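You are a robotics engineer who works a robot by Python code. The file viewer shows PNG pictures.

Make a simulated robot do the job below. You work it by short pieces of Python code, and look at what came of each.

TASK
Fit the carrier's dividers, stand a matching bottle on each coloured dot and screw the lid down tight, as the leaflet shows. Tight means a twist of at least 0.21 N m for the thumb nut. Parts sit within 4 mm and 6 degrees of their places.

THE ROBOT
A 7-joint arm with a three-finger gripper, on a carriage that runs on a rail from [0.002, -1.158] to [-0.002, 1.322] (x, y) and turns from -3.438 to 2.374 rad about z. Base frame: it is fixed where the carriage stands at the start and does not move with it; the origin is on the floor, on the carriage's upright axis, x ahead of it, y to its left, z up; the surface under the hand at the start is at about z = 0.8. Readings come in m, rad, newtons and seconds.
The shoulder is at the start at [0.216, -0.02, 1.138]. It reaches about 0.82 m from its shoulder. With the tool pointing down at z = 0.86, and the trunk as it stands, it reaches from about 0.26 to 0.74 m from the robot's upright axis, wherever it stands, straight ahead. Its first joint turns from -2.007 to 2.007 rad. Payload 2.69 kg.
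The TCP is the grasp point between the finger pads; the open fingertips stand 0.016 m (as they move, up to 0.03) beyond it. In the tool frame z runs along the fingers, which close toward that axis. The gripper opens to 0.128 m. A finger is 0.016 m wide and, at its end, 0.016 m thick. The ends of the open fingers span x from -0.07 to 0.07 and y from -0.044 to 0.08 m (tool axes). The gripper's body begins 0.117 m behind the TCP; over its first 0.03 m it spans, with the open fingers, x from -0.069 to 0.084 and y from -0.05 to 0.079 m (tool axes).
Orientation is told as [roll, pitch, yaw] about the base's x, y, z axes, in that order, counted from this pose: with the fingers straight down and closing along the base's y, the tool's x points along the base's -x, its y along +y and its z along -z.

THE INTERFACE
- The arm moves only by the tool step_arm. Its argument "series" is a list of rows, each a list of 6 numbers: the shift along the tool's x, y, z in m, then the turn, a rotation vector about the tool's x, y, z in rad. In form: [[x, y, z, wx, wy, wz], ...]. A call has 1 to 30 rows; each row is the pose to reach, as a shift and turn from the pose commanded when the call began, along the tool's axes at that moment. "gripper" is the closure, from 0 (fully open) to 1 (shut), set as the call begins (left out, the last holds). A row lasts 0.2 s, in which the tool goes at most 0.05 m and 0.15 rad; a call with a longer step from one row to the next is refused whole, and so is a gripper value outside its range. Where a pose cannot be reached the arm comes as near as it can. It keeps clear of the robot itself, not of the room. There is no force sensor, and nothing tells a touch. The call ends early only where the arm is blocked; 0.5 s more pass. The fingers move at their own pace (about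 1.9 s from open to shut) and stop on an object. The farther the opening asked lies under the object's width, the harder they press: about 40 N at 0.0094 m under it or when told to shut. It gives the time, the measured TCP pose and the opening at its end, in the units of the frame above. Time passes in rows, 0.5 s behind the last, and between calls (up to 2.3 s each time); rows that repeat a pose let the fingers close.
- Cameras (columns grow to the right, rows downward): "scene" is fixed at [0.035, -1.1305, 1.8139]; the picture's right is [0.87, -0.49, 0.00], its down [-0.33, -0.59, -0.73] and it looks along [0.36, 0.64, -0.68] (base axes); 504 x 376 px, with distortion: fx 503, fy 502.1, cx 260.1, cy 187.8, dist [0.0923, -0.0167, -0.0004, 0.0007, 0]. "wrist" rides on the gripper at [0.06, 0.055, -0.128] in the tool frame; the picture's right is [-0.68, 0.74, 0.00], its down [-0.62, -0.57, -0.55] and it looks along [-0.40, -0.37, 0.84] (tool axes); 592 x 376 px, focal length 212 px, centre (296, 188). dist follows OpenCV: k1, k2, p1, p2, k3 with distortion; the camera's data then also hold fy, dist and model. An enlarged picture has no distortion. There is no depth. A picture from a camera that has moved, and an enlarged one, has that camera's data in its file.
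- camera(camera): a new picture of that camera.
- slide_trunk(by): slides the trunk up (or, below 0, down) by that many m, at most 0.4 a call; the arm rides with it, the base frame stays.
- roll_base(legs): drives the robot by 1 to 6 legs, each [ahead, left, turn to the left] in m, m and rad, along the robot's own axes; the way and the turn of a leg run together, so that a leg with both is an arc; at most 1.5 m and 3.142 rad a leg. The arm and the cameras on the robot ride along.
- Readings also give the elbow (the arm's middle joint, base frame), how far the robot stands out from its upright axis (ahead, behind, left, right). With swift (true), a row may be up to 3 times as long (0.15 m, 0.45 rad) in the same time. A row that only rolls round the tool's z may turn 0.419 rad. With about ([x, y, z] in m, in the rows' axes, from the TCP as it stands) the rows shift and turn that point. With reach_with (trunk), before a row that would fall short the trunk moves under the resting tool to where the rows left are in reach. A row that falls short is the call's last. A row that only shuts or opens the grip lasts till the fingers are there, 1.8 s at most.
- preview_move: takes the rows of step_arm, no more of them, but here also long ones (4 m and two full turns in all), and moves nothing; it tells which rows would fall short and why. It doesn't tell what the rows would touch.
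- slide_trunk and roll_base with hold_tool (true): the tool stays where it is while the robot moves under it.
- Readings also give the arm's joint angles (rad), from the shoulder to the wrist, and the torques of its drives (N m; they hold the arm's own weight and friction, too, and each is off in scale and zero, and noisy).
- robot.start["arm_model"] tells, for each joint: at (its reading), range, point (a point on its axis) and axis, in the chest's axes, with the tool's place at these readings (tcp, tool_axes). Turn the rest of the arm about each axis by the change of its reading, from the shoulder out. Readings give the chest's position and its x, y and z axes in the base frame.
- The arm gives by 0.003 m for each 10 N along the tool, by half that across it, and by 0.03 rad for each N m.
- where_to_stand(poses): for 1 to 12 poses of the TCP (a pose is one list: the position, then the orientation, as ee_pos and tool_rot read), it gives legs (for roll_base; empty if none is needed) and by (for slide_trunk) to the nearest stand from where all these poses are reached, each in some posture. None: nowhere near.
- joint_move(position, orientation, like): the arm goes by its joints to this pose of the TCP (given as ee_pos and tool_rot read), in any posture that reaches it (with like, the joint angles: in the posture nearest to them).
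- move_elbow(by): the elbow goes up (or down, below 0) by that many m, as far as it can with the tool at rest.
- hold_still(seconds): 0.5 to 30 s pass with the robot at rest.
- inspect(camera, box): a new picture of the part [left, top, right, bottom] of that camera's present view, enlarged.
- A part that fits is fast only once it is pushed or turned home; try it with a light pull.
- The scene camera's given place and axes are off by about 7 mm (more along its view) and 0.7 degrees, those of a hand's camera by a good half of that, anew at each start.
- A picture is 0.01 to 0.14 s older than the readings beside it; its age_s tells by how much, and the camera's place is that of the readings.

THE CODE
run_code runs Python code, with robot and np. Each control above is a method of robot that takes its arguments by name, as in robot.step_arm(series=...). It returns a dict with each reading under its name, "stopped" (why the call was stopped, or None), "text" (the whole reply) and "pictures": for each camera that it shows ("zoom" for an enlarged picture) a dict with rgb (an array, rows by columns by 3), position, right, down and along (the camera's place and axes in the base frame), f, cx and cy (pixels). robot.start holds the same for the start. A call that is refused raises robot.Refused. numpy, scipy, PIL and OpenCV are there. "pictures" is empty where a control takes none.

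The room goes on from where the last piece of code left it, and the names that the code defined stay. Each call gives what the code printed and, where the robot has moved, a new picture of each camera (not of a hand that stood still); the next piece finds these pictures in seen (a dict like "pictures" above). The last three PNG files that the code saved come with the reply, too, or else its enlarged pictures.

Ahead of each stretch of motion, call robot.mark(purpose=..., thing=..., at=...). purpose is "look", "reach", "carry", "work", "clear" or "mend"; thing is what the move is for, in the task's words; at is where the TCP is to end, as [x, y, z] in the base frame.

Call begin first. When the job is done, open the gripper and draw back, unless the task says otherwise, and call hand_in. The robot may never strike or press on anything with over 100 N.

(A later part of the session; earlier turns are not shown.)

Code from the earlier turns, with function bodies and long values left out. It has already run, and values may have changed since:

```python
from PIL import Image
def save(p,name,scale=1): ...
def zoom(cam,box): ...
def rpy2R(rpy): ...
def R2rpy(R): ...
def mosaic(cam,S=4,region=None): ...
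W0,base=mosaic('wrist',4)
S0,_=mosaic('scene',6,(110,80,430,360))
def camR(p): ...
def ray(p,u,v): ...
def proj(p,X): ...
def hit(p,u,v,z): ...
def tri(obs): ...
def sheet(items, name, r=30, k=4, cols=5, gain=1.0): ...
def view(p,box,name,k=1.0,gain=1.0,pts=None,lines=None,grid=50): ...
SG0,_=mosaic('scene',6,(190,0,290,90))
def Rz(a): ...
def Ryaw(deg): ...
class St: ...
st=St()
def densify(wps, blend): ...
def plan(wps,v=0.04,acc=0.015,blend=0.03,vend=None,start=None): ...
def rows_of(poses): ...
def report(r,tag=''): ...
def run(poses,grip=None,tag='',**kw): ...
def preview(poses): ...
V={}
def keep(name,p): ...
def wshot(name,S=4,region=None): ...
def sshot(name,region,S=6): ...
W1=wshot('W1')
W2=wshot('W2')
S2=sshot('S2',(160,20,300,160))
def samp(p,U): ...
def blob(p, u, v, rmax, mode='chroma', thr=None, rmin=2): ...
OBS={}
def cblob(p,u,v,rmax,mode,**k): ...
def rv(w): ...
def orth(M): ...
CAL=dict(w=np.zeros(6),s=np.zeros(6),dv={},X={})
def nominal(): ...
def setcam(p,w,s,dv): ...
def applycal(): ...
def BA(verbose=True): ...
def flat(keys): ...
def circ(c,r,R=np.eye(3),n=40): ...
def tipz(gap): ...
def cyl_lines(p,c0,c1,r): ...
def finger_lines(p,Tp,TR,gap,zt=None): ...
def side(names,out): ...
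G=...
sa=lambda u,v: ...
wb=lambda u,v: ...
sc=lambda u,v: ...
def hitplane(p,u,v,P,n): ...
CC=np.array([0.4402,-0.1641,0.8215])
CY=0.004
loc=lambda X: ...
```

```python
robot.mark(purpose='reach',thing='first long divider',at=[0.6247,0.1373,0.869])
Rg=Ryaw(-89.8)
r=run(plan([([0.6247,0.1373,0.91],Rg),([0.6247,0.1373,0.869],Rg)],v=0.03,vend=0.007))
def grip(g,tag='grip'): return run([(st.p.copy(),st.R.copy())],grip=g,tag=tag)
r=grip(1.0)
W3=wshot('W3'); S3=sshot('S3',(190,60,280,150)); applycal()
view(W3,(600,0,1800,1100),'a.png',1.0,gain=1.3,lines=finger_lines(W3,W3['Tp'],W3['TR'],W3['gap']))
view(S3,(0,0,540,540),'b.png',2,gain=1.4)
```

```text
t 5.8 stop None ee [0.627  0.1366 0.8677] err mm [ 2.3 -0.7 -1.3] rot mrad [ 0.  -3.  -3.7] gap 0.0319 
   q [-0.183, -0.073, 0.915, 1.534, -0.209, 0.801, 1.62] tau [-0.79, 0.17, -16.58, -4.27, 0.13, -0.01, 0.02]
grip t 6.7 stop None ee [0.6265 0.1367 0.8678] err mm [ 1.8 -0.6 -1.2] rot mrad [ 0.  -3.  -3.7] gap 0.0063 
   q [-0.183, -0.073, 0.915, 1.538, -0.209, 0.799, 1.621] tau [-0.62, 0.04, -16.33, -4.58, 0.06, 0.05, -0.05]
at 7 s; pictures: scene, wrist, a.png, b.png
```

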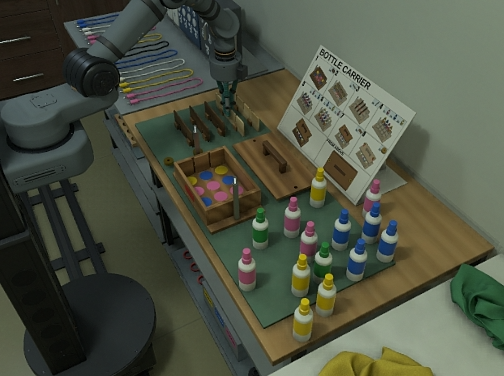

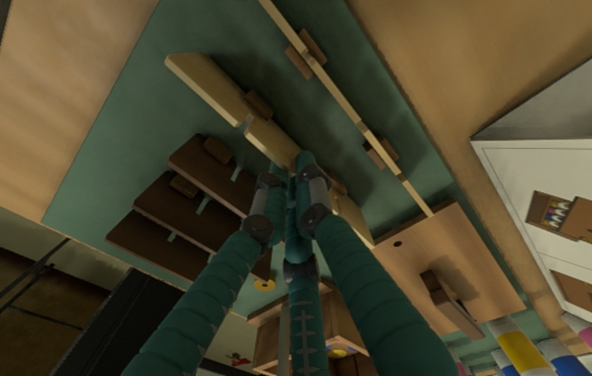

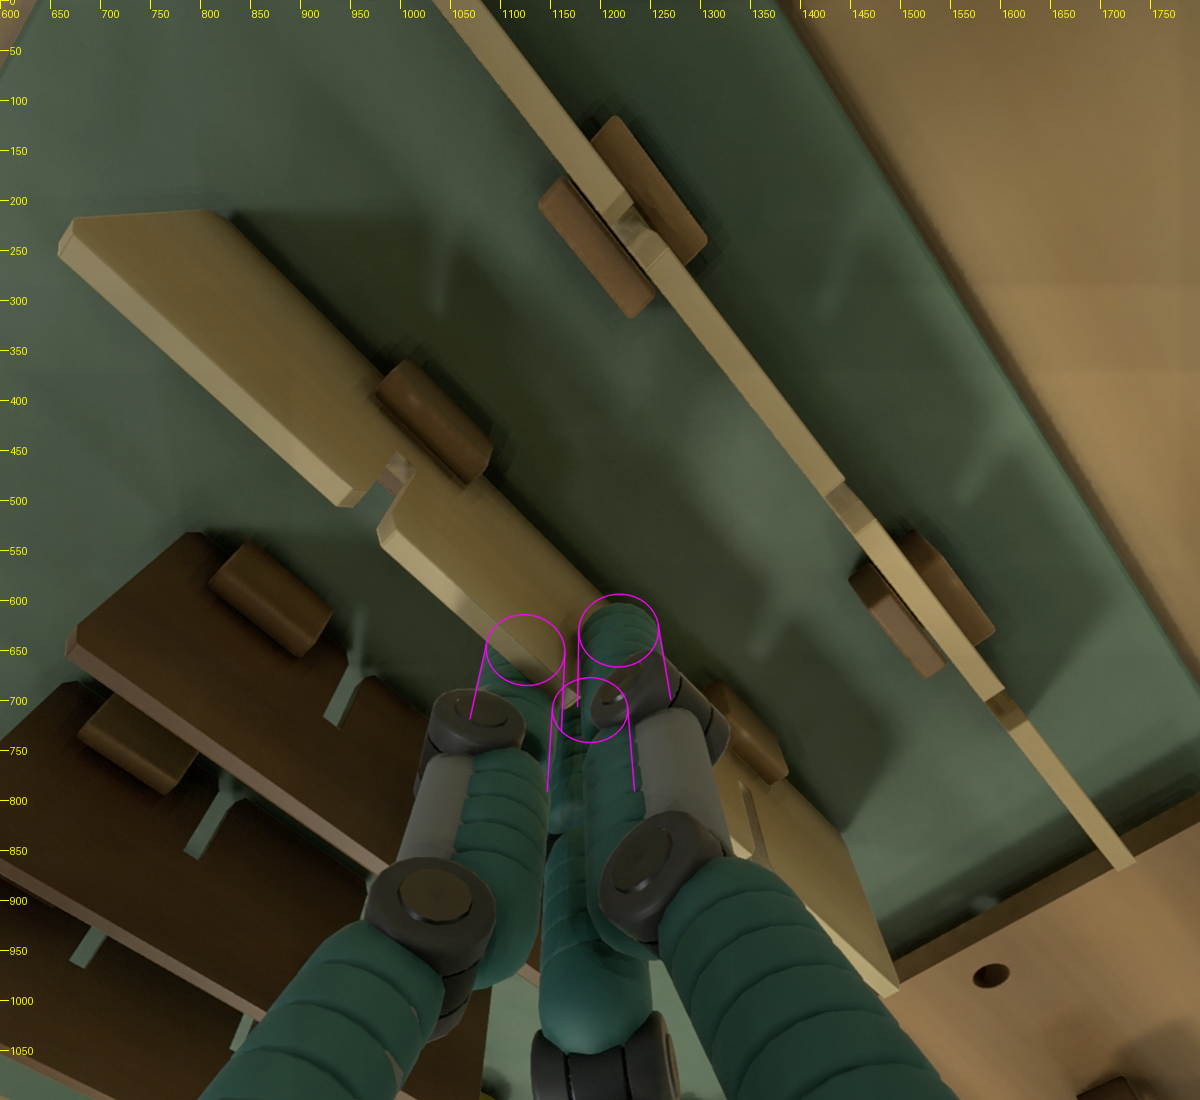

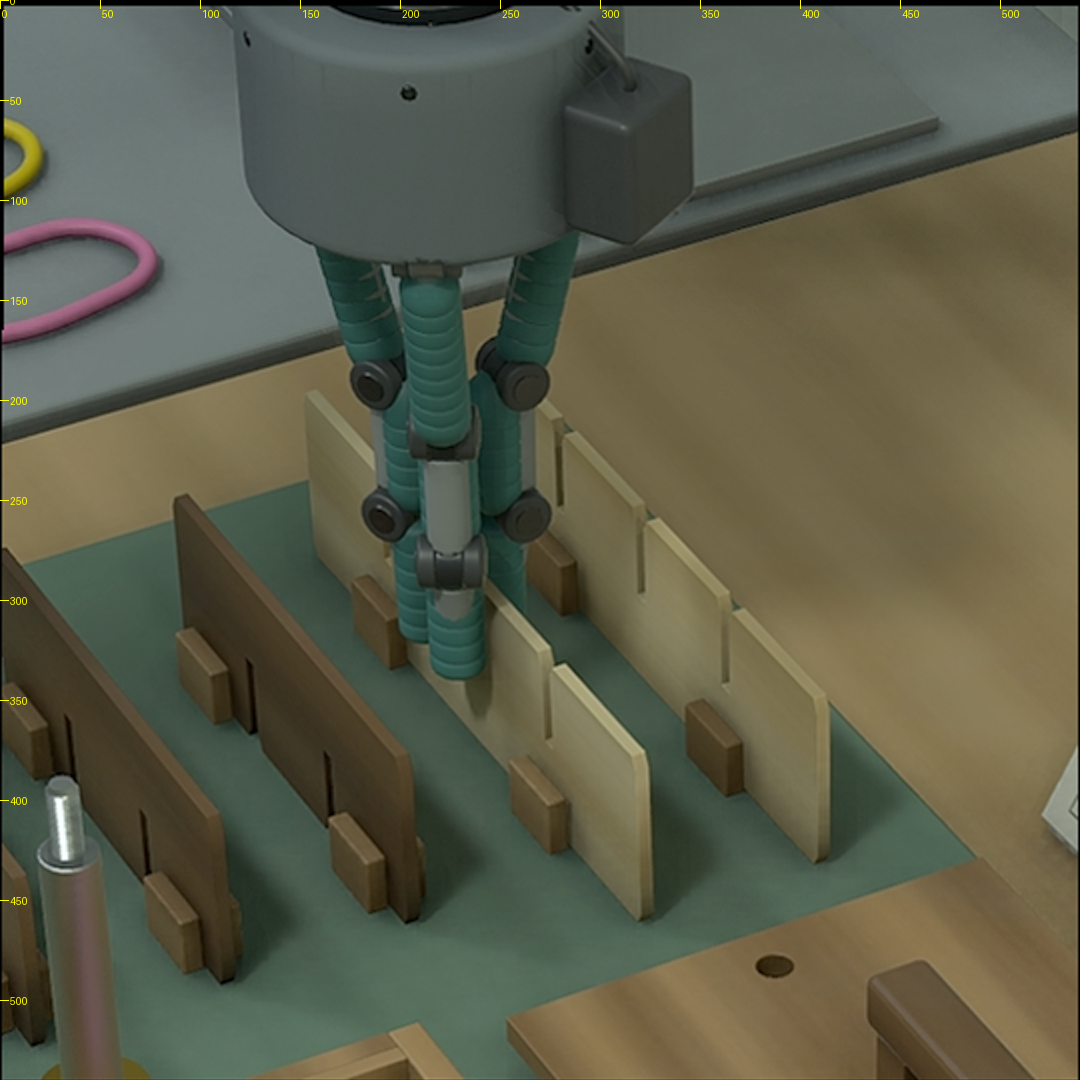

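```python
robot.mark(purpose='carry',thing='first long divider',at=[0.4128,-0.1645,0.879])
r=run(plan([([0.6255,0.1373,0.975],Rg),([0.53,-0.1645,0.975],Rg),([0.4128,-0.1645,0.97],Rg),([0.4128,-0.1645,0.948],Rg)],v=0.045,blend=[0.05,0.06,0.015],vend=0.008))
W4=wshot('W4'); S4=sshot('S4',(160,100,280,235)); applycal()
save(W4,'a.png',0.6); view(S4,(0,0,720,810),'b.png',1.6,gain=1.4)
```

```text
t 10.1 stop None ee [ 0.4138 -0.1641  0.9488] err mm [1.  0.4 0.8] rot mrad [-0.   1.  -1.7] gap 0.0101 
   q [0.377, 0.099, 0.257, 2.466, -0.126, 0.487, 0.974] tau [-1.22, 0.04, -9.14, -3.35, 0.02, -0.03, 0.03]
at 10 s; pictures: scene, wrist, a.png, b.png
```

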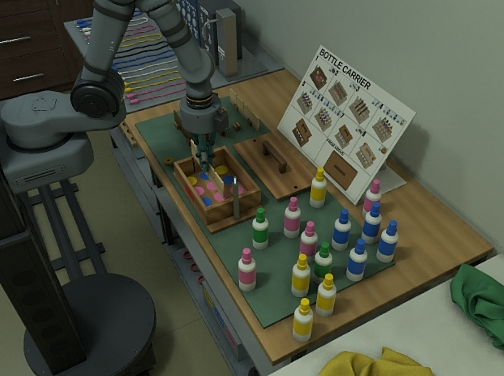

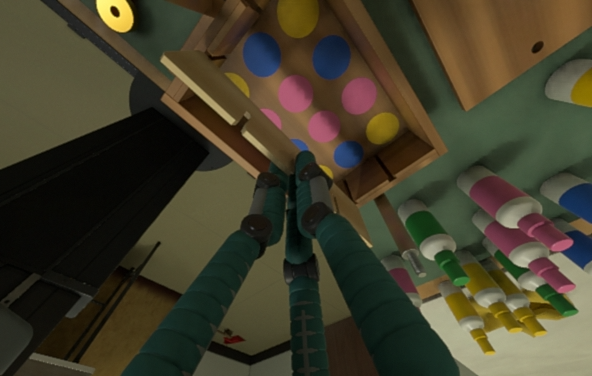

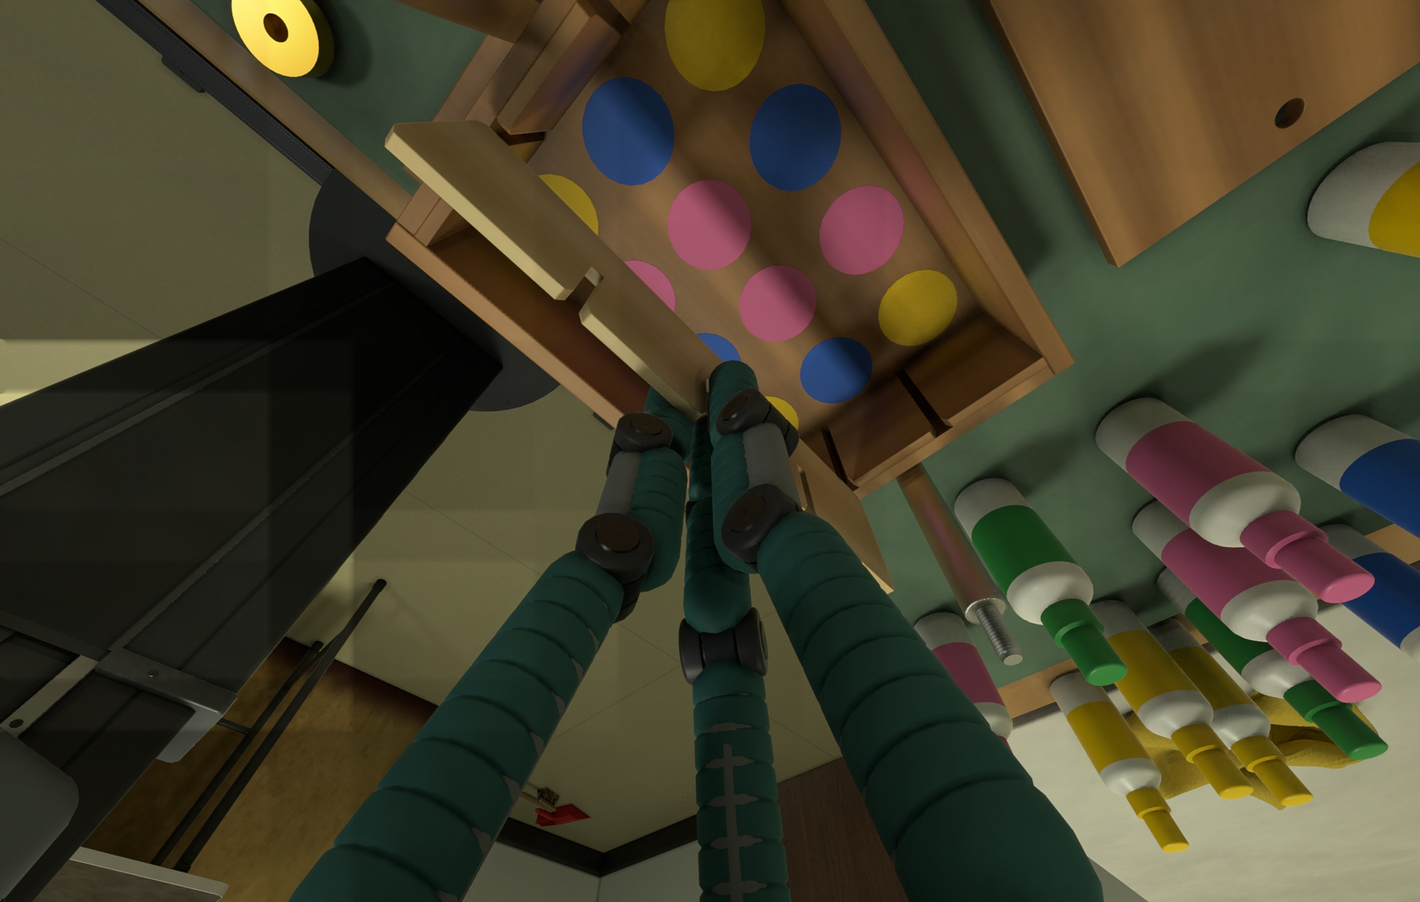

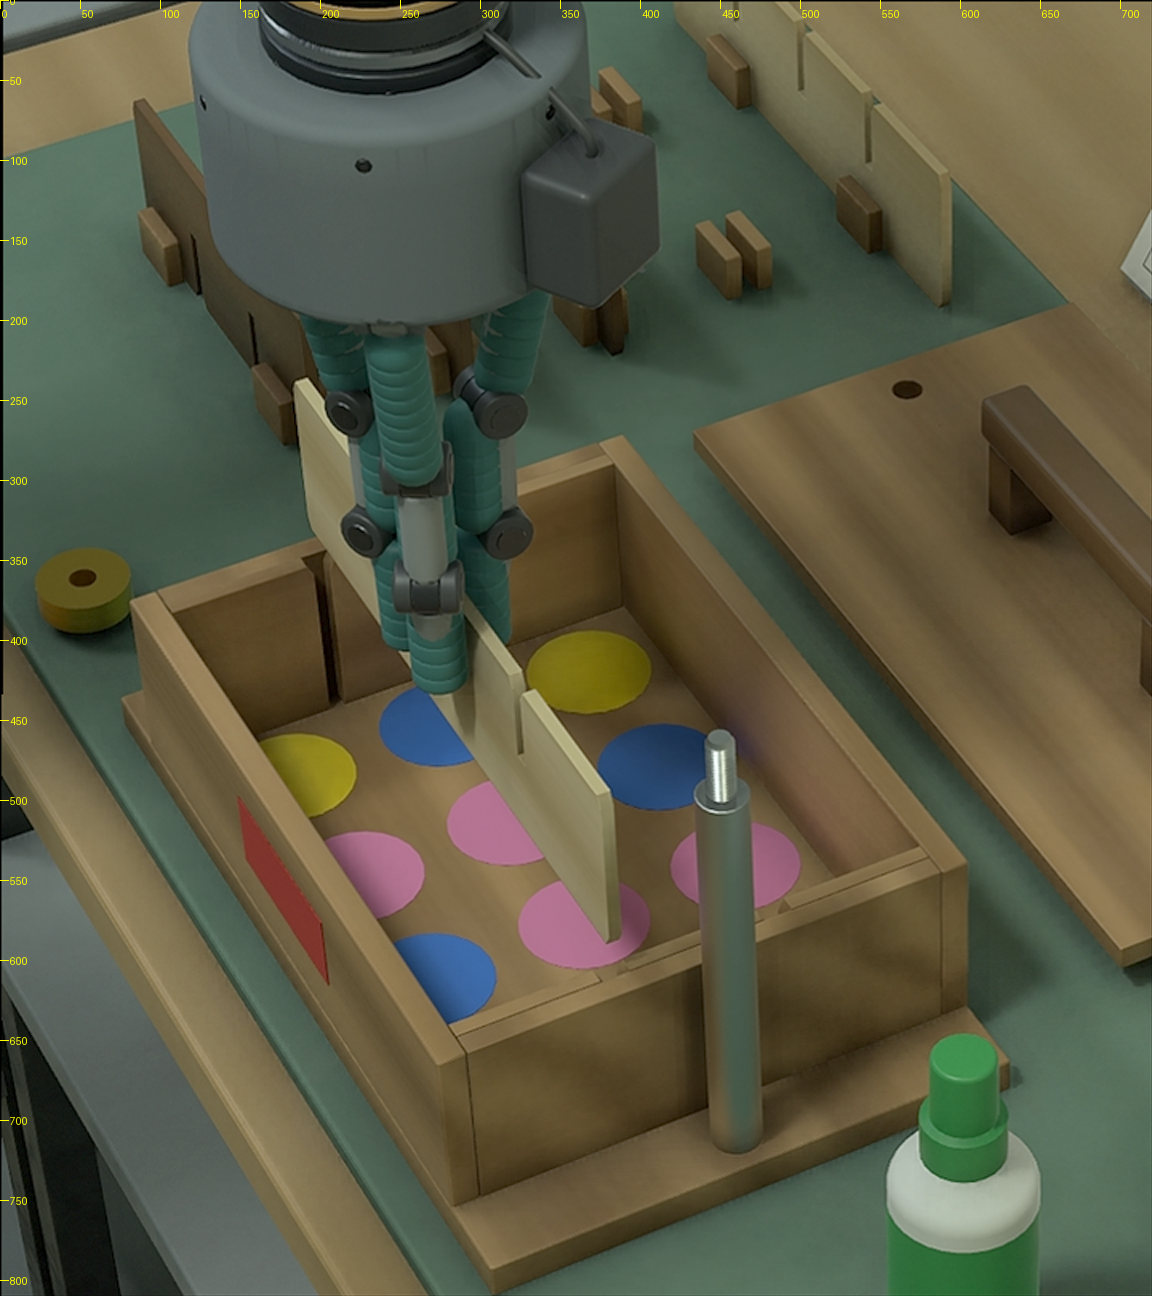

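```python
def dotpos(i,j): return CC+Rz(CY)@np.array([(i-1)*0.0502,(1.5-j)*0.0502,0])
def autoobs(vn,keys,tol=14):
    p=V[vn]; out=[]
    for k in keys:
        X=CAL['X'].get(k); isdot=k[0]=='d' and len(k)==3
        if X is None: X=dotpos(int(k[1]),int(k[2]))
        u,v=proj(p,X); H,W=p['rgb'].shape[:2]
        if not(10<u<W-10 and 10<v<H-10) or (X-p['position'])@p['along']<0: continue
        r=np.linalg.norm(proj(p,circ(X,0.019 if isdot else 0.005))-[u,v],axis=1).max()
        try: a=cblob(p,u,v,r*1.35+3,'chroma' if isdot else 'rgb')
        except Exception as e: continue
        d=np.hypot(a[0]-u,a[1]-v); ok=a[2]>0.6 and d<tol and max(a[3])/min(a[3])<1.06 and (abs(np.mean(a[3])-39)<2.5 if isdot else abs(np.mean(a[3])-9)<2.2)
        out.append((k,round(a[0]-u,1),round(a[1]-v,1),round(a[2],2),bool(ok)))
        if ok: OBS[vn,k]=a[:2]
    print(vn,[(k,float(a),float(b),float(c),o) for k,a,b,c,o in out])
DOTS=[f'd{i}{j}' for i in range(3) for j in range(4)]
autoobs('W4',['d10','d11','d12','d13','d20','d21','d22','d23','hole2','nutA'])
autoobs('W3',['hole1'])
autoobs('S4',['d20','hole1','nutA'])
BA()
def plate(c,yaw,L=0.2055,H=0.0555,T=0.004,R=None):
    R=Rz(yaw) if R is None else R
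    P=lambda x,y,z:np.array(c)+R@[x,y,z]
    Ls=[[P(s*T/2,-L/2,0),P(s*T/2,L/2,0),P(s*T/2,L/2,-H),P(s*T/2,-L/2,-H),P(s*T/2,-L/2,0)] for s in(1,-1)]
    return Ls
print(W4['Tp'],R2rpy(W4['TR']),W3['Tp'],R2rpy(W3['TR']))
view(W4,(620,150,920,450),'t1.png',2.5,gain=1.4); view(W4,(1300,700,1600,1000),'t2.png',2.5,gain=1.4); side(['t1.png','t2.png'],'a.png')
view(S4,(160,220,260,400),'t1.png',5,gain=1.4); view(S4,(330,470,430,650),'t2.png',5,gain=1.4); side(['t1.png','t2.png'],'b.png')
import os
def rm(*n):
    for x in n:
        if os.path.exists(x): os.remove(x)
rm('t1.png','t2.png')
```

```text
W4 [('d10', -6.3, -3.7, 1.0, True), ('d11', -5.2, -2.9, 1.0, True), ('d12', -4.5, -2.5, 0.92, True), ('d13', -4.2, -2.3, 1.0, True), ('d20', -6.8, -4.8, 0.75, True), ('d21', -5.1, -3.9, 1.0, True), ('d22', -5.3, -3.0, 1.0, True), ('d23', -4.9, -2.4, 0.99, True), ('hole2', -2.6, -4.5, 1.0, True), ('nutA', -9.6, -5.0, 1.0, True)]
W3 [('hole1', 1.2, -0.3, 1.0, True)]
S4 [('d20', -0.7, 0.2, 0.92, True), ('hole1', -0.2, -0.3, 1.0, True), ('nutA', -0.4, -0.1, 1.0, True)]
cost 15.6 n 92 
w [-1.1667  2.118  -0.0619  4.0662 -2.6465 10.2693] 
 sd [0.5105 0.427  2.7842 0.9106 1.0695 1.42  ] 
s [ 5.6831 -0.6025 -0.5149 -7.9394  1.9545  5.5608] 
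 sd [2.2606 2.2322 3.4296 1.3223 1.7145 1.5546]
W0 [-0.2  0.2 -0.3  0.6 -0.1 -1.2]
W1 [ 0.1 -0.4  0.2 -0.6  0.1  0.8]
W2 [0.2 0.4 0.1 0.7 0.3 0.4]
W3 [-0.2 -0.   0.1 -0.1  0.  -0.2]
W4 [ 0.  -0.1 -0.2 -0.3 -0.  -0.2]
baseA [ 0.3587 -0.0282  0.8224] [0.5 0.5 2.8] [('W0', 0.6), ('W1', 0.3), ('W2', 1.0)]
baseB [ 0.5218 -0.0273  0.8225] [0.5 0.5 2.9] [('W0', 0.0), ('W1', 0.0)]
d03 [ 0.3906 -0.2376  0.8225] [0.7 0.7 2.9] [('W0', 0.5), ('W1', 0.4), ('W2', 0.4)]
d10 [ 0.44   -0.0878  0.8225] [0.5 0.5 2.8] [('S0', 0.1), ('W4', 0.0)]
d11 [ 0.4401 -0.1378  0.8225] [0.5 0.5 2.8] [('W0', 0.1), ('S0', 0.1), ('W4', 0.1)]
d12 [ 0.4401 -0.1879  0.8225] [0.6 0.6 2.8] [('W0', 0.1), ('W1', 0.1), ('W2', 0.1), ('S0', 0.1), ('W4', 0.0)]
d13 [ 0.4402 -0.2379  0.8225] [0.6 0.6 2.9] [('W0', 0.1), ('W1', 0.1), ('W2', 0.2), ('W4', 0.1)]
d20 [ 0.49   -0.0877  0.8225] [0.5 0.5 2.9] [('S0', 0.1), ('W4', 0.1), ('S4', 0.3)]
d21 [ 0.49   -0.1378  0.8225] [0.5 0.5 2.8] [('W0', 0.0), ('S0', 0.0), ('W4', 0.0)]
hole1 [ 0.6399 -0.0196  0.8301] [0.4 0.5 2.9] [('W0', 0.2), ('W1', 0.1), ('W2', 0.1), ('S0', 0.2), ('W3', 0.1), ('S4', 0.2)]
hole2 [ 0.6402 -0.2657  0.8301] [0.7 0.7 2.9] [('W0', 0.1), ('S0', 0.1), ('W4', 0.0)]
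lfA [0.7516 0.0311 0.8071] [0.5 0.5 2.9] [('W0', 0.4), ('W2', 0.2), ('S0', 0.4)]
lfD [ 0.7601 -0.3894  0.807 ] [0.9 0.9 2.9] [('W0', 0.4), ('W1', 0.4), ('S0', 0.1)]
lidA [ 0.5683 -0.0046  0.8299] [0.4 0.4 2.9] [('W0', 0.5), ('W1', 0.1), ('S0', 0.7)]
lidB [ 0.5682 -0.281   0.8301] [0.7 0.7 2.9] [('W0', 0.2), ('W1', 0.4), ('S0', 0.4)]
lidC [ 0.7117 -0.0049  0.83  ] [0.5 0.5 2.9] [('W0', 0.6), ('W2', 0.4)]
lidD [ 0.7121 -0.2812  0.8301] [0.7 0.8 2.9] [('W0', 0.2), ('W1', 0.5), ('W2', 0.4)]
nutA [0.3679 0.0272 0.8253] [0.5 0.5 2.8] [('W1', 0.1), ('W2', 0.3), ('S0', 0.3), ('W4', 0.1), ('S4', 0.2)]
nutB [0.464  0.0252 0.8253] [0.4 0.4 2.8] [('W0', 0.1), ('W1', 0.2), ('W2', 0.1)]
stud1 [ 0.44   -0.0398  0.9731] [0.4 0.4 2.8] [('W0', 0.1), ('W2', 0.2), ('S0', 0.1)]
stud2 [ 0.4402 -0.2861  0.9731] [0.6 0.8 2.8] [('W0', 0.2), ('S0', 0.2)]
[ 0.4136 -0.1644  0.9485] [-0.0013 -0.0004 -1.5704] [0.6262 0.1366 0.8678] [ 0.0031 -0.0001 -1.5711]
at 10 s; pictures: a.png, b.png
```

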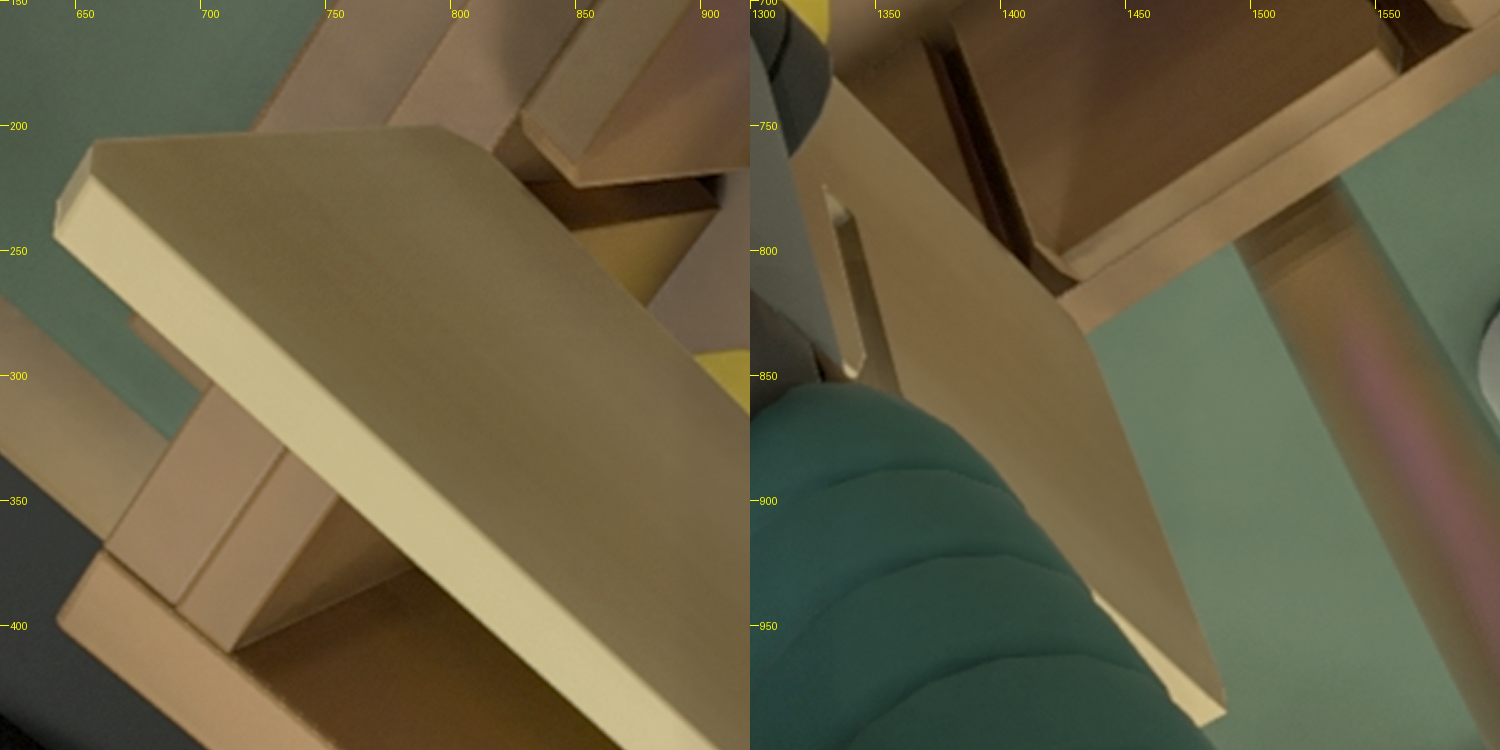

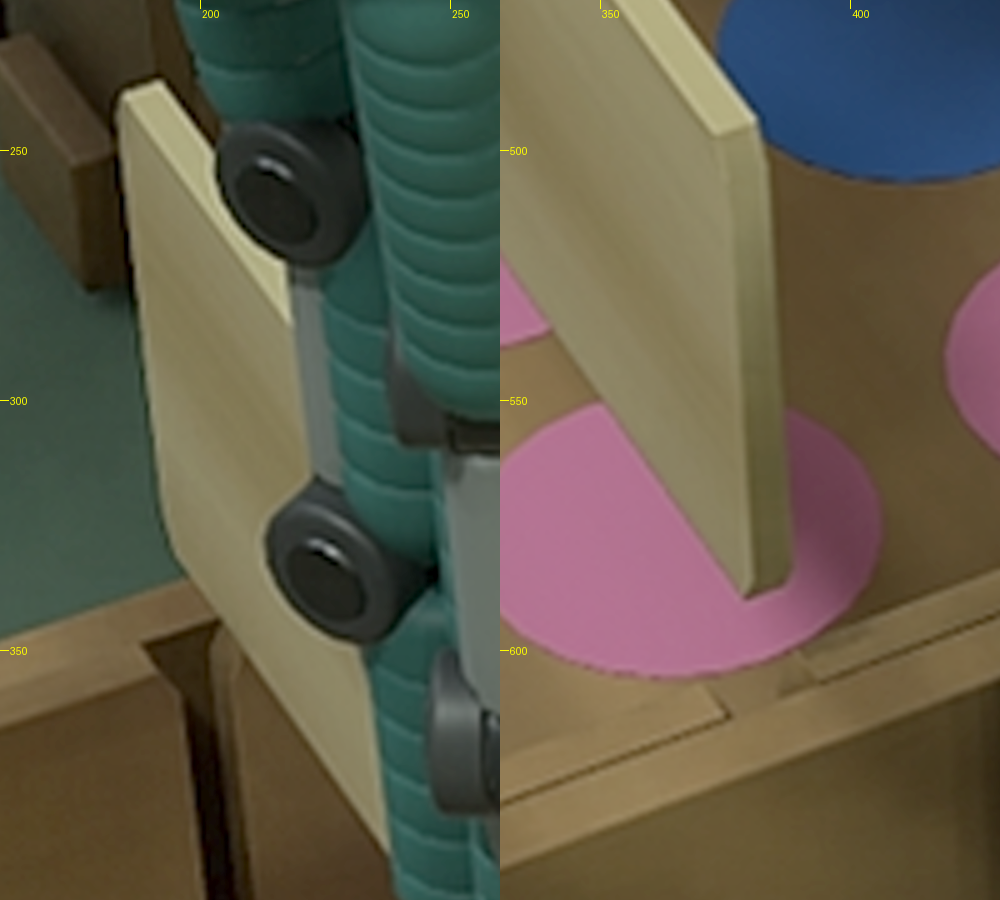

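```python
CC=np.array([0.4401,-0.16285,0.8225]); CY=0.001
for k,o in dict(ap=[(W4,656,220),(S4,192.4,236)],am=[(W4,641.2,244.4),(S4,184.2,238.4)],bp=[(W4,1490.8,984.8),(S4,381.4,494.4)],bm=[(W4,1480,991.2),(S4,373.6,497.4)]).items():
    X,e=tri(o); print(k,loc(X),np.round(np.array(e)*1000,1),'tool',np.round(W4['TR'].T@(X-W4['Tp'])*1000,1))
zb=0.8225+0.0685
for z in (0.067,0.068,0.069):
    print(z,'S bottom',loc(hit(S4,379,589.4,CC[2]+z)),loc(hit(S4,387,587,CC[2]+z)),'W bottom',loc(hit(W4,620+480/2.5,150+143/2.5,CC[2]+z)),loc(hit(W4,1300+318/2.5,700+308/2.5,CC[2]+z)))
print('wall',[loc(tri(o)[0]) for o in ([(W4,620+57/2.5,150+620/2.5),sc(30,301)],[(W4,620+232/2.5,150+652/2.5),sc(100,319)],[(W4,1074/.6,363/.6),sc(1389,724)])])
```

```text
ap [-21.6 100.9 124.5] [0.1 0.1] tool [102.4   4.8   1.4]
am [-25.6 100.9 124.5] [0. 0.] tool [102.5   0.8   1.5]
bp [ -21.9 -100.1  122.7] [0.1 0.1] tool [-98.6   4.7   3.2]
bm [ -25.2 -100.3  122.6] [0.4 0.4] tool [-98.8   1.3   3.3]
0.067 S bottom [-25.5 -99.   67. ] [-21.8 -99.4  67. ] W bottom [-21.9 101.8  67. ] [-21.4 -97.4  67. ]
0.068 S bottom [ -25.9 -100.    68. ] [ -22.2 -100.3   68. ] W bottom [-21.6 101.6  68. ] [-21.1 -96.6  68. ]
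0.069 S bottom [ -26.3 -100.9   69. ] [ -22.6 -101.2   69. ] W bottom [-21.3 101.4  69. ] [-20.8 -95.8  69. ]
wall [array([-81.7, 109.8,  57.1]), array([-72.6,  97.9,  57.8]), array([  81.2, -109.5,   57.2])]
at 10 s; pictures: none, as the robot has not moved
```

```python
Rp=rv([-0.006,0,0])@Rg
r=run(plan([([0.4114,-0.1650,0.941],Rp),([0.4114,-0.1650,0.929],Rp)],v=0.006,acc=0.004,blend=0.002))
S5=sshot('S5',(175,130,245,215)); W5=wshot('W5',4,(130,10,400,260)); applycal()
view(S5,(0,0,420,510),'a.png',2,gain=1.4); view(W5,(0,0,1080,1000),'b.png',1,gain=1.3)
```

```text
t 11.3 stop None ee [ 0.4116 -0.1645  0.9278] err mm [ 0.2  0.5 -1.2] rot mrad [ 6.  -1.   0.3] gap 0.0101 
   q [0.374, 0.112, 0.33, 2.496, -0.094, 0.367, 0.995] tau [-1.21, 0.4, -9.46, -2.56, 0.14, -0.05, 0.01]
at 11 s; pictures: scene, wrist, a.png, b.png
```

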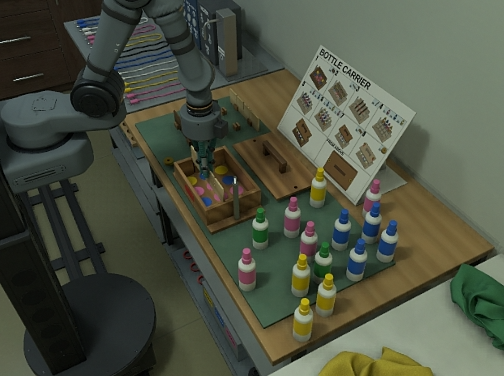

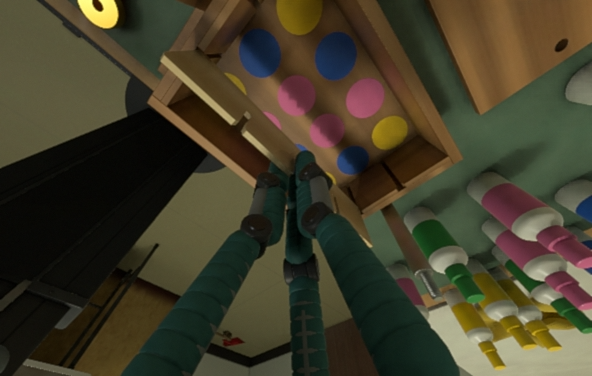

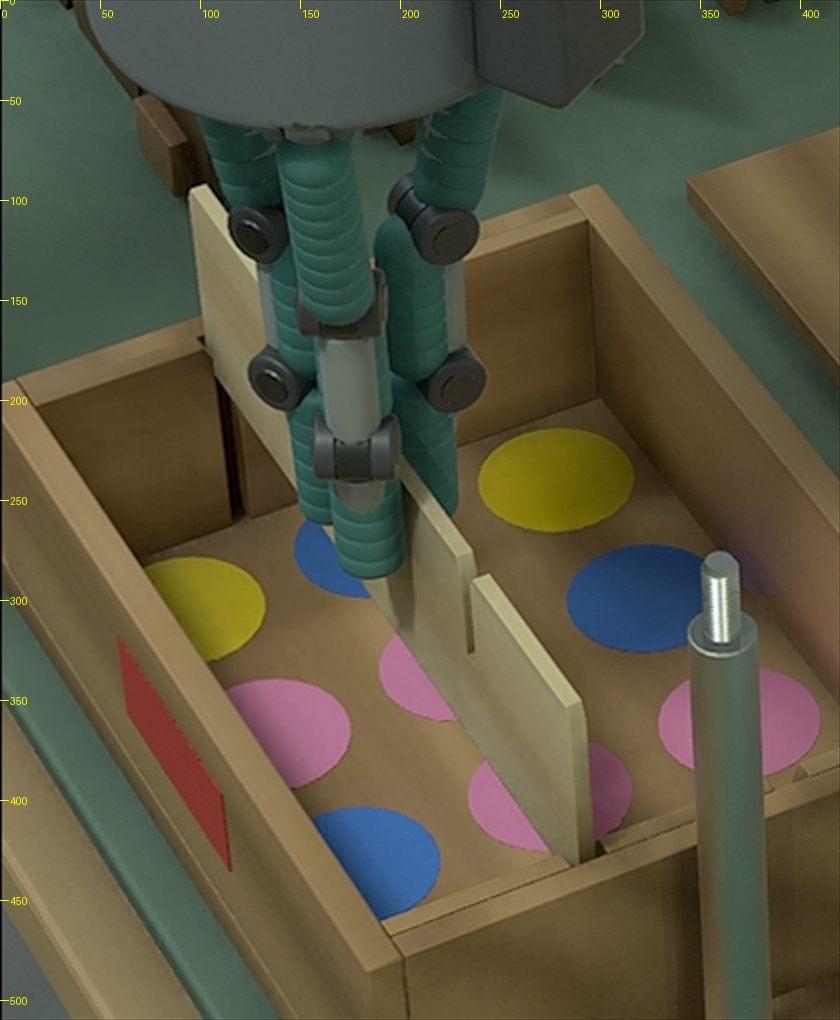

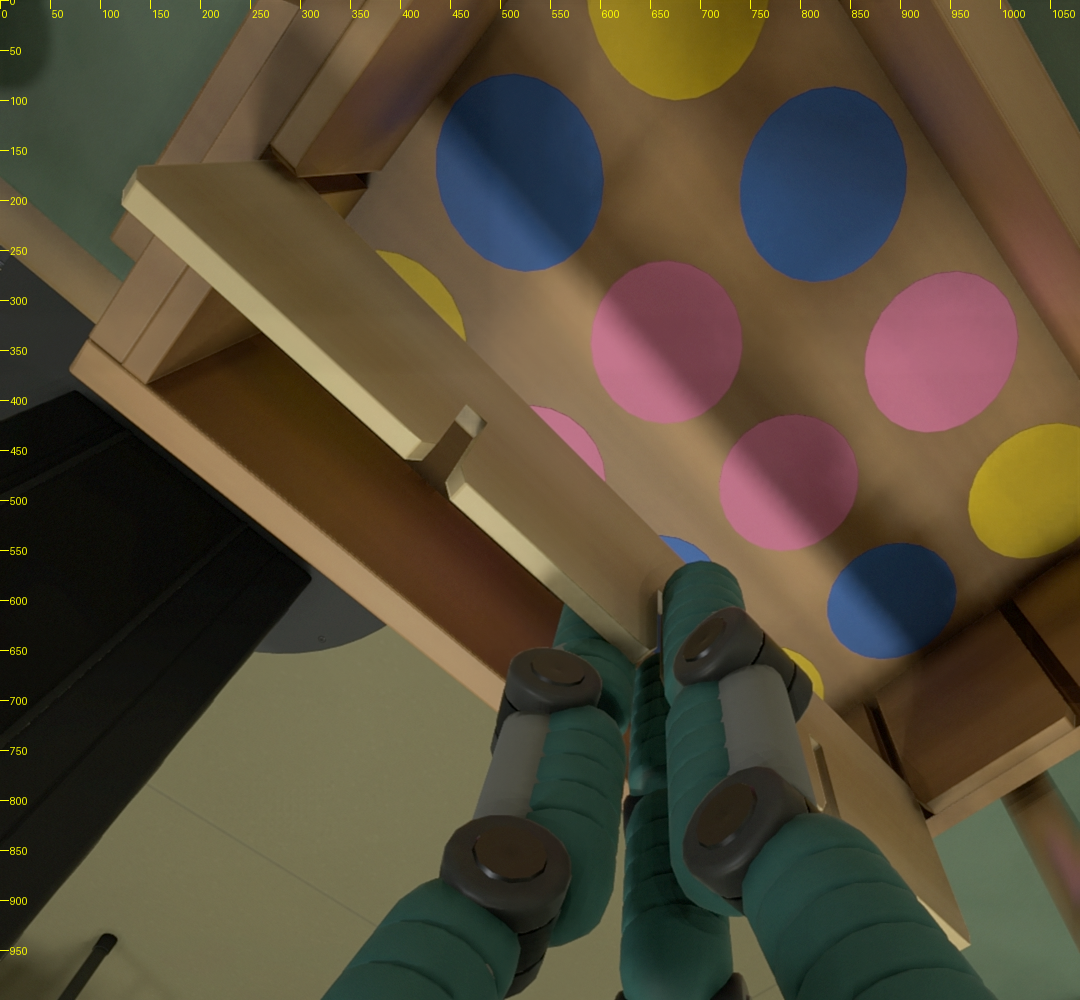

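```python
robot.mark(purpose='work',thing='first long divider',at=[0.4116,-0.1650,0.879])
P=plan([([0.4116,-0.1650,0.8780],Rp)],v=0.014,acc=0.006,vend=0.003)
print(preview(P))
r=run(P)
S6=sshot('S6',(175,130,245,215)); W6=wshot('W6',4,(90,0,420,280)); applycal()
view(S6,(0,0,420,510),'a.png',2,gain=1.4); view(W6,(0,0,1320,1120),'b.png',0.9,gain=1.3)
```

```text
every row is in reach
 t 13.2 stop None ee [ 0.4125 -0.1651  0.8805] err mm [ 0.9 -0.1  2.5] rot mrad [ 1.   3.  -3.7] gap 0.0101 
   q [0.34, 0.154, 0.531, 2.51, -0.086, 0.119, 1.101] tau [-1.25, -0.64, -9.8, -2.54, 0.32, -0.65, -0.11]
at 13 s; pictures: scene, wrist, a.png, b.png
```

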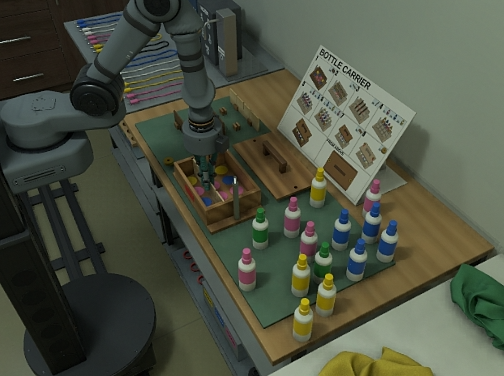

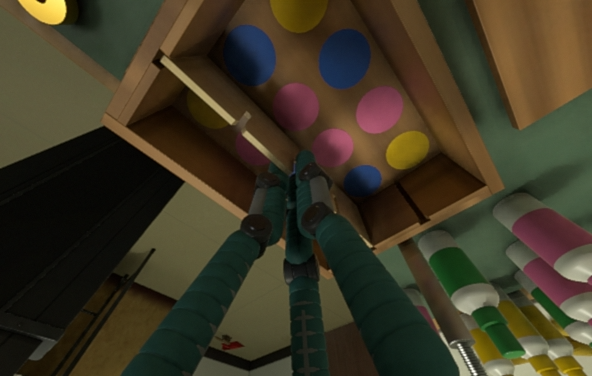

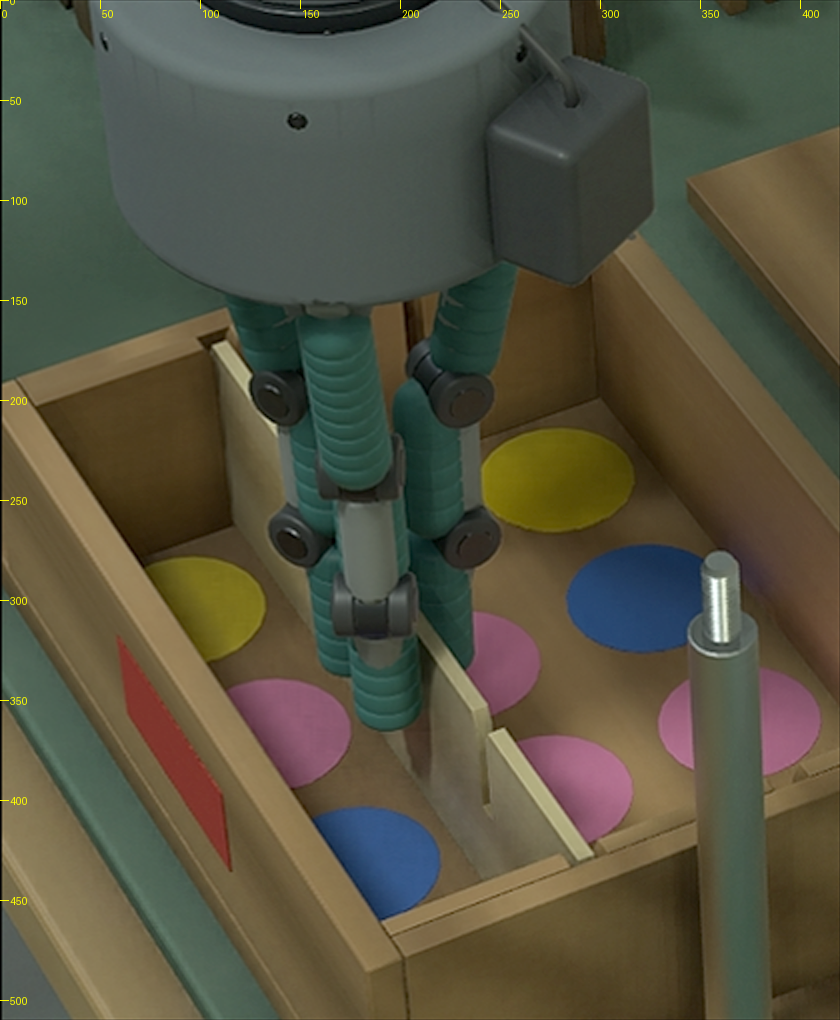

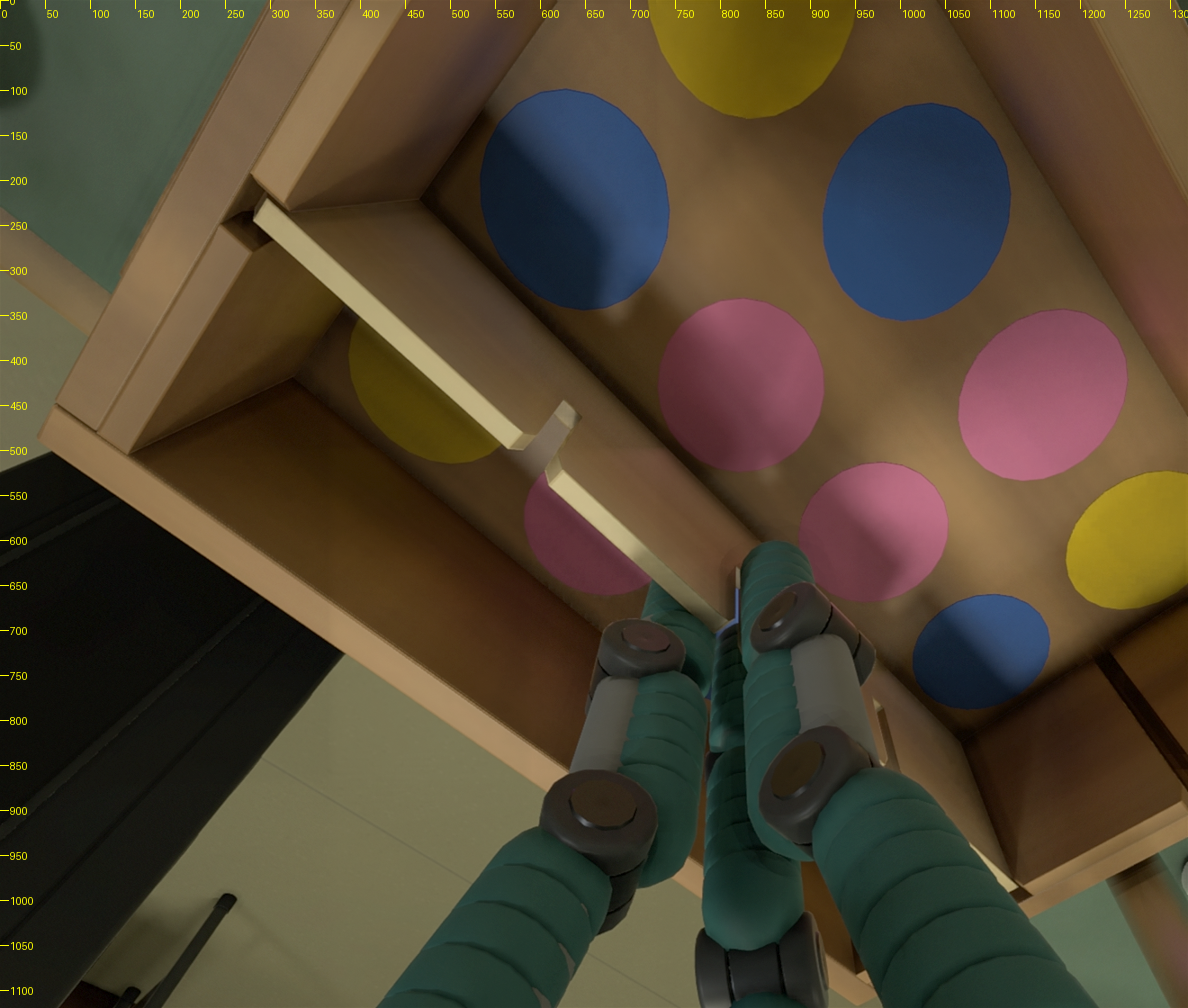

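```python
r=run([(np.array([0.4116,-0.1650,z]),Rp) for z in (0.876,0.874,0.874)],tag='press')
r=run([(np.array([0.4116,-0.1650,z]),Rp) for z in (0.878,0.882,0.8845)],tag='pull')
S7=sshot('S7',(175,130,245,215)); applycal()
view(S7,(0,100,420,510),'t1.png',1.8,gain=1.4);view(S6,(0,100,420,510),'t2.png',1.8,gain=1.4); side(['t2.png','t1.png'],'a.png'); rm('t1.png','t2.png')
```

```text
press t 13.8 stop None ee [ 0.412  -0.165   0.8804] err mm [0.4 0.  6.4] rot mrad [ 2.  -6.  -4.7] gap 0.0101 
   q [0.349, 0.145, 0.532, 2.515, -0.047, 0.101, 1.073] tau [-1.26, -0.06, -4.84, -0.49, -0.08, 0.06, 0.06]
pull t 14.7 stop None ee [ 0.4132 -0.166   0.8826] err mm [ 1.6 -1.  -1.9] rot mrad [-1.   1.  -4.7] gap 0.0101 
   q [0.344, 0.15, 0.513, 2.513, -0.077, 0.133, 1.086] tau [-0.4, -0.19, -9.86, -2.17, 0.08, 0.06, 0.02]
at 15 s; pictures: scene, wrist, a.png
```

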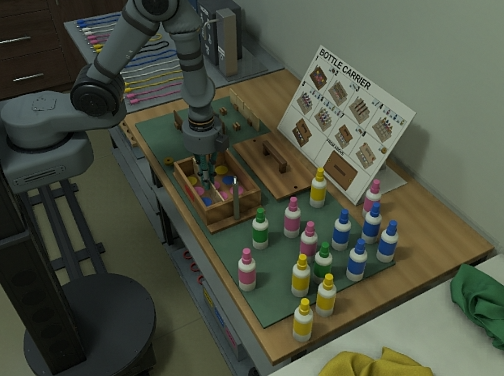

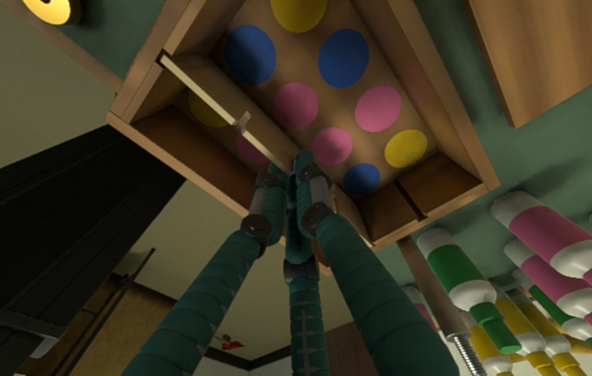

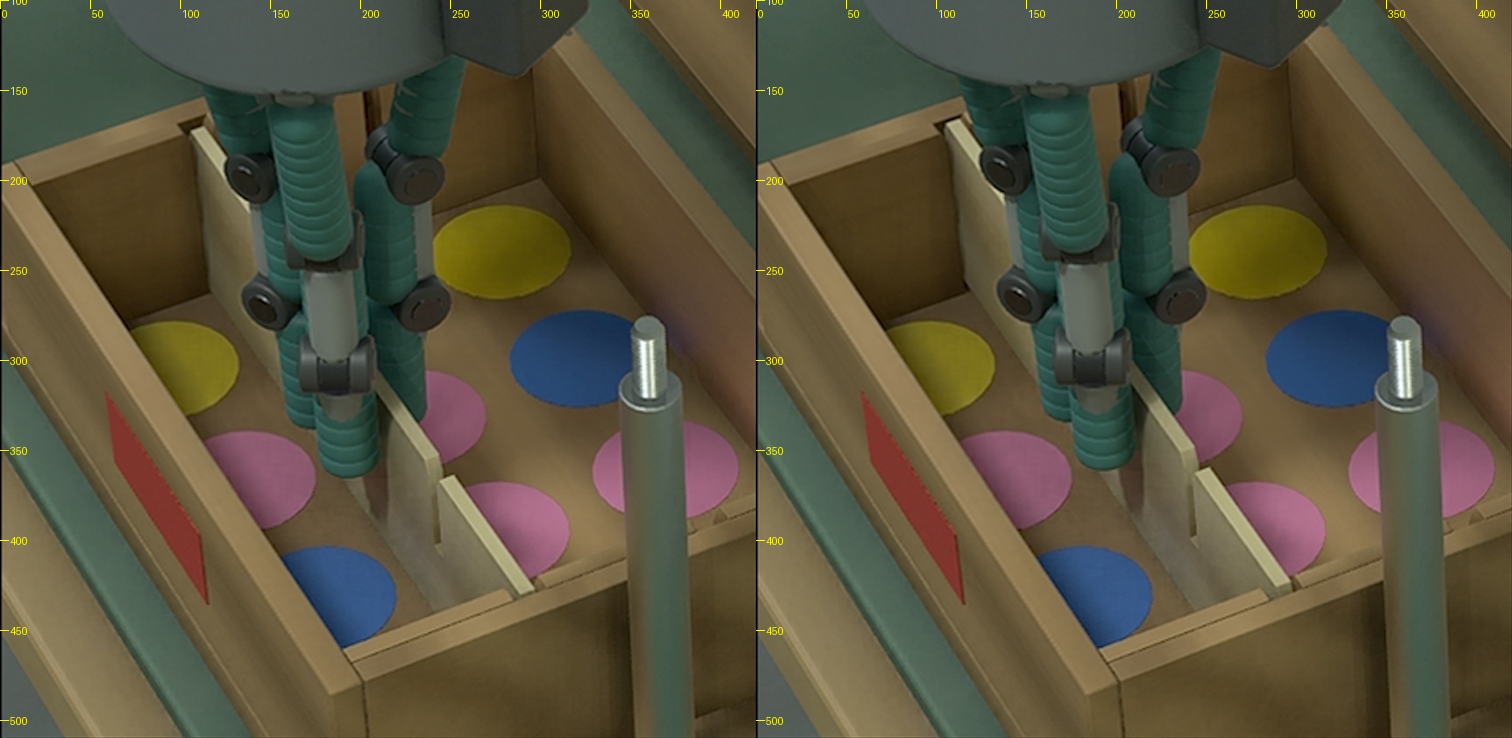

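```python
for k,o in dict(L1a=[sa(719,120),wb(1088.5,75)],L1b=[sa(1142,592),wb(161,918)],L2a=[sa(941,55),wb(1234,357)],L2b=[sa(1378,514),wb(332,1103),(W3,1726,866)],C3b=[sa(833,592),wb(88,597)]).items():
    X,e=tri(o); print(k,X,np.round(np.array(e)*1000,1))
r=run([(np.array([0.4116,-0.1650,z]),Rp) for z in (0.8805,0.8775)],tag='seat')
robot.mark(purpose='clear',thing='first long divider',at=[0.4116,-0.165,0.96])
r=grip(0.77)
robot.mark(purpose='reach',thing='second long divider',at=[0.680,0.138,0.869])
r=run(plan([([0.4116,-0.165,0.965],Rg),([0.52,-0.13,0.985],Rg),([0.6795,0.138,0.965],Rg),([0.6795,0.138,0.912],Rg)],v=0.048,blend=[0.035,0.06,0.04],vend=0.01))
W8=wshot('W8',4,(130,0,460,280)); applycal()
view(W8,(0,0,1320,1120),'a.png',0.9,gain=1.3)
```

```text
L1a [0.6297 0.2381 0.8661] [0.3 0.3]
L1b [0.6293 0.0363 0.8669] [0.2 0.2]
L2a [0.6842 0.2382 0.866 ] [0.4 0.4]
L2b [0.6847 0.0369 0.8663] [0.5 0.6 0.5]
C3b [0.5747 0.0665 0.867 ] [0.4 0.4]
seat t 15.4 stop None ee [ 0.4118 -0.1646  0.8798] err mm [0.2 0.4 2.3] rot mrad [-1.  -0.  -4.7] gap 0.0101 
   q [0.344, 0.154, 0.529, 2.515, -0.07, 0.11, 1.087] tau [-0.45, -0.31, -8.31, -1.63, 0.13, 0.02, -0.04]
grip t 16.1 stop None ee [ 0.412  -0.1646  0.8779] err mm [0.4 0.4 0.4] rot mrad [-1.  -0.  -4.7] gap 0.0289 
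   q [0.342, 0.155, 0.534, 2.519, -0.07, 0.099, 1.094] tau [-0.85, 0.35, -10.19, -1.72, 0.0, 0.0, 0.06]
 t 19.6 stop None ee [0.6781 0.1394 0.9106] err mm [-1.4  1.4 -1.4] rot mrad [-0.   2.   2.3] gap 0.0289 
   q [-0.18, -0.052, 1.007, 1.11, -0.33, 1.206, 1.466] tau [-0.41, 0.0, -18.29, -5.0, 0.14, -0.04, 0.02]
at 20 s; pictures: scene, wrist, a.png
```

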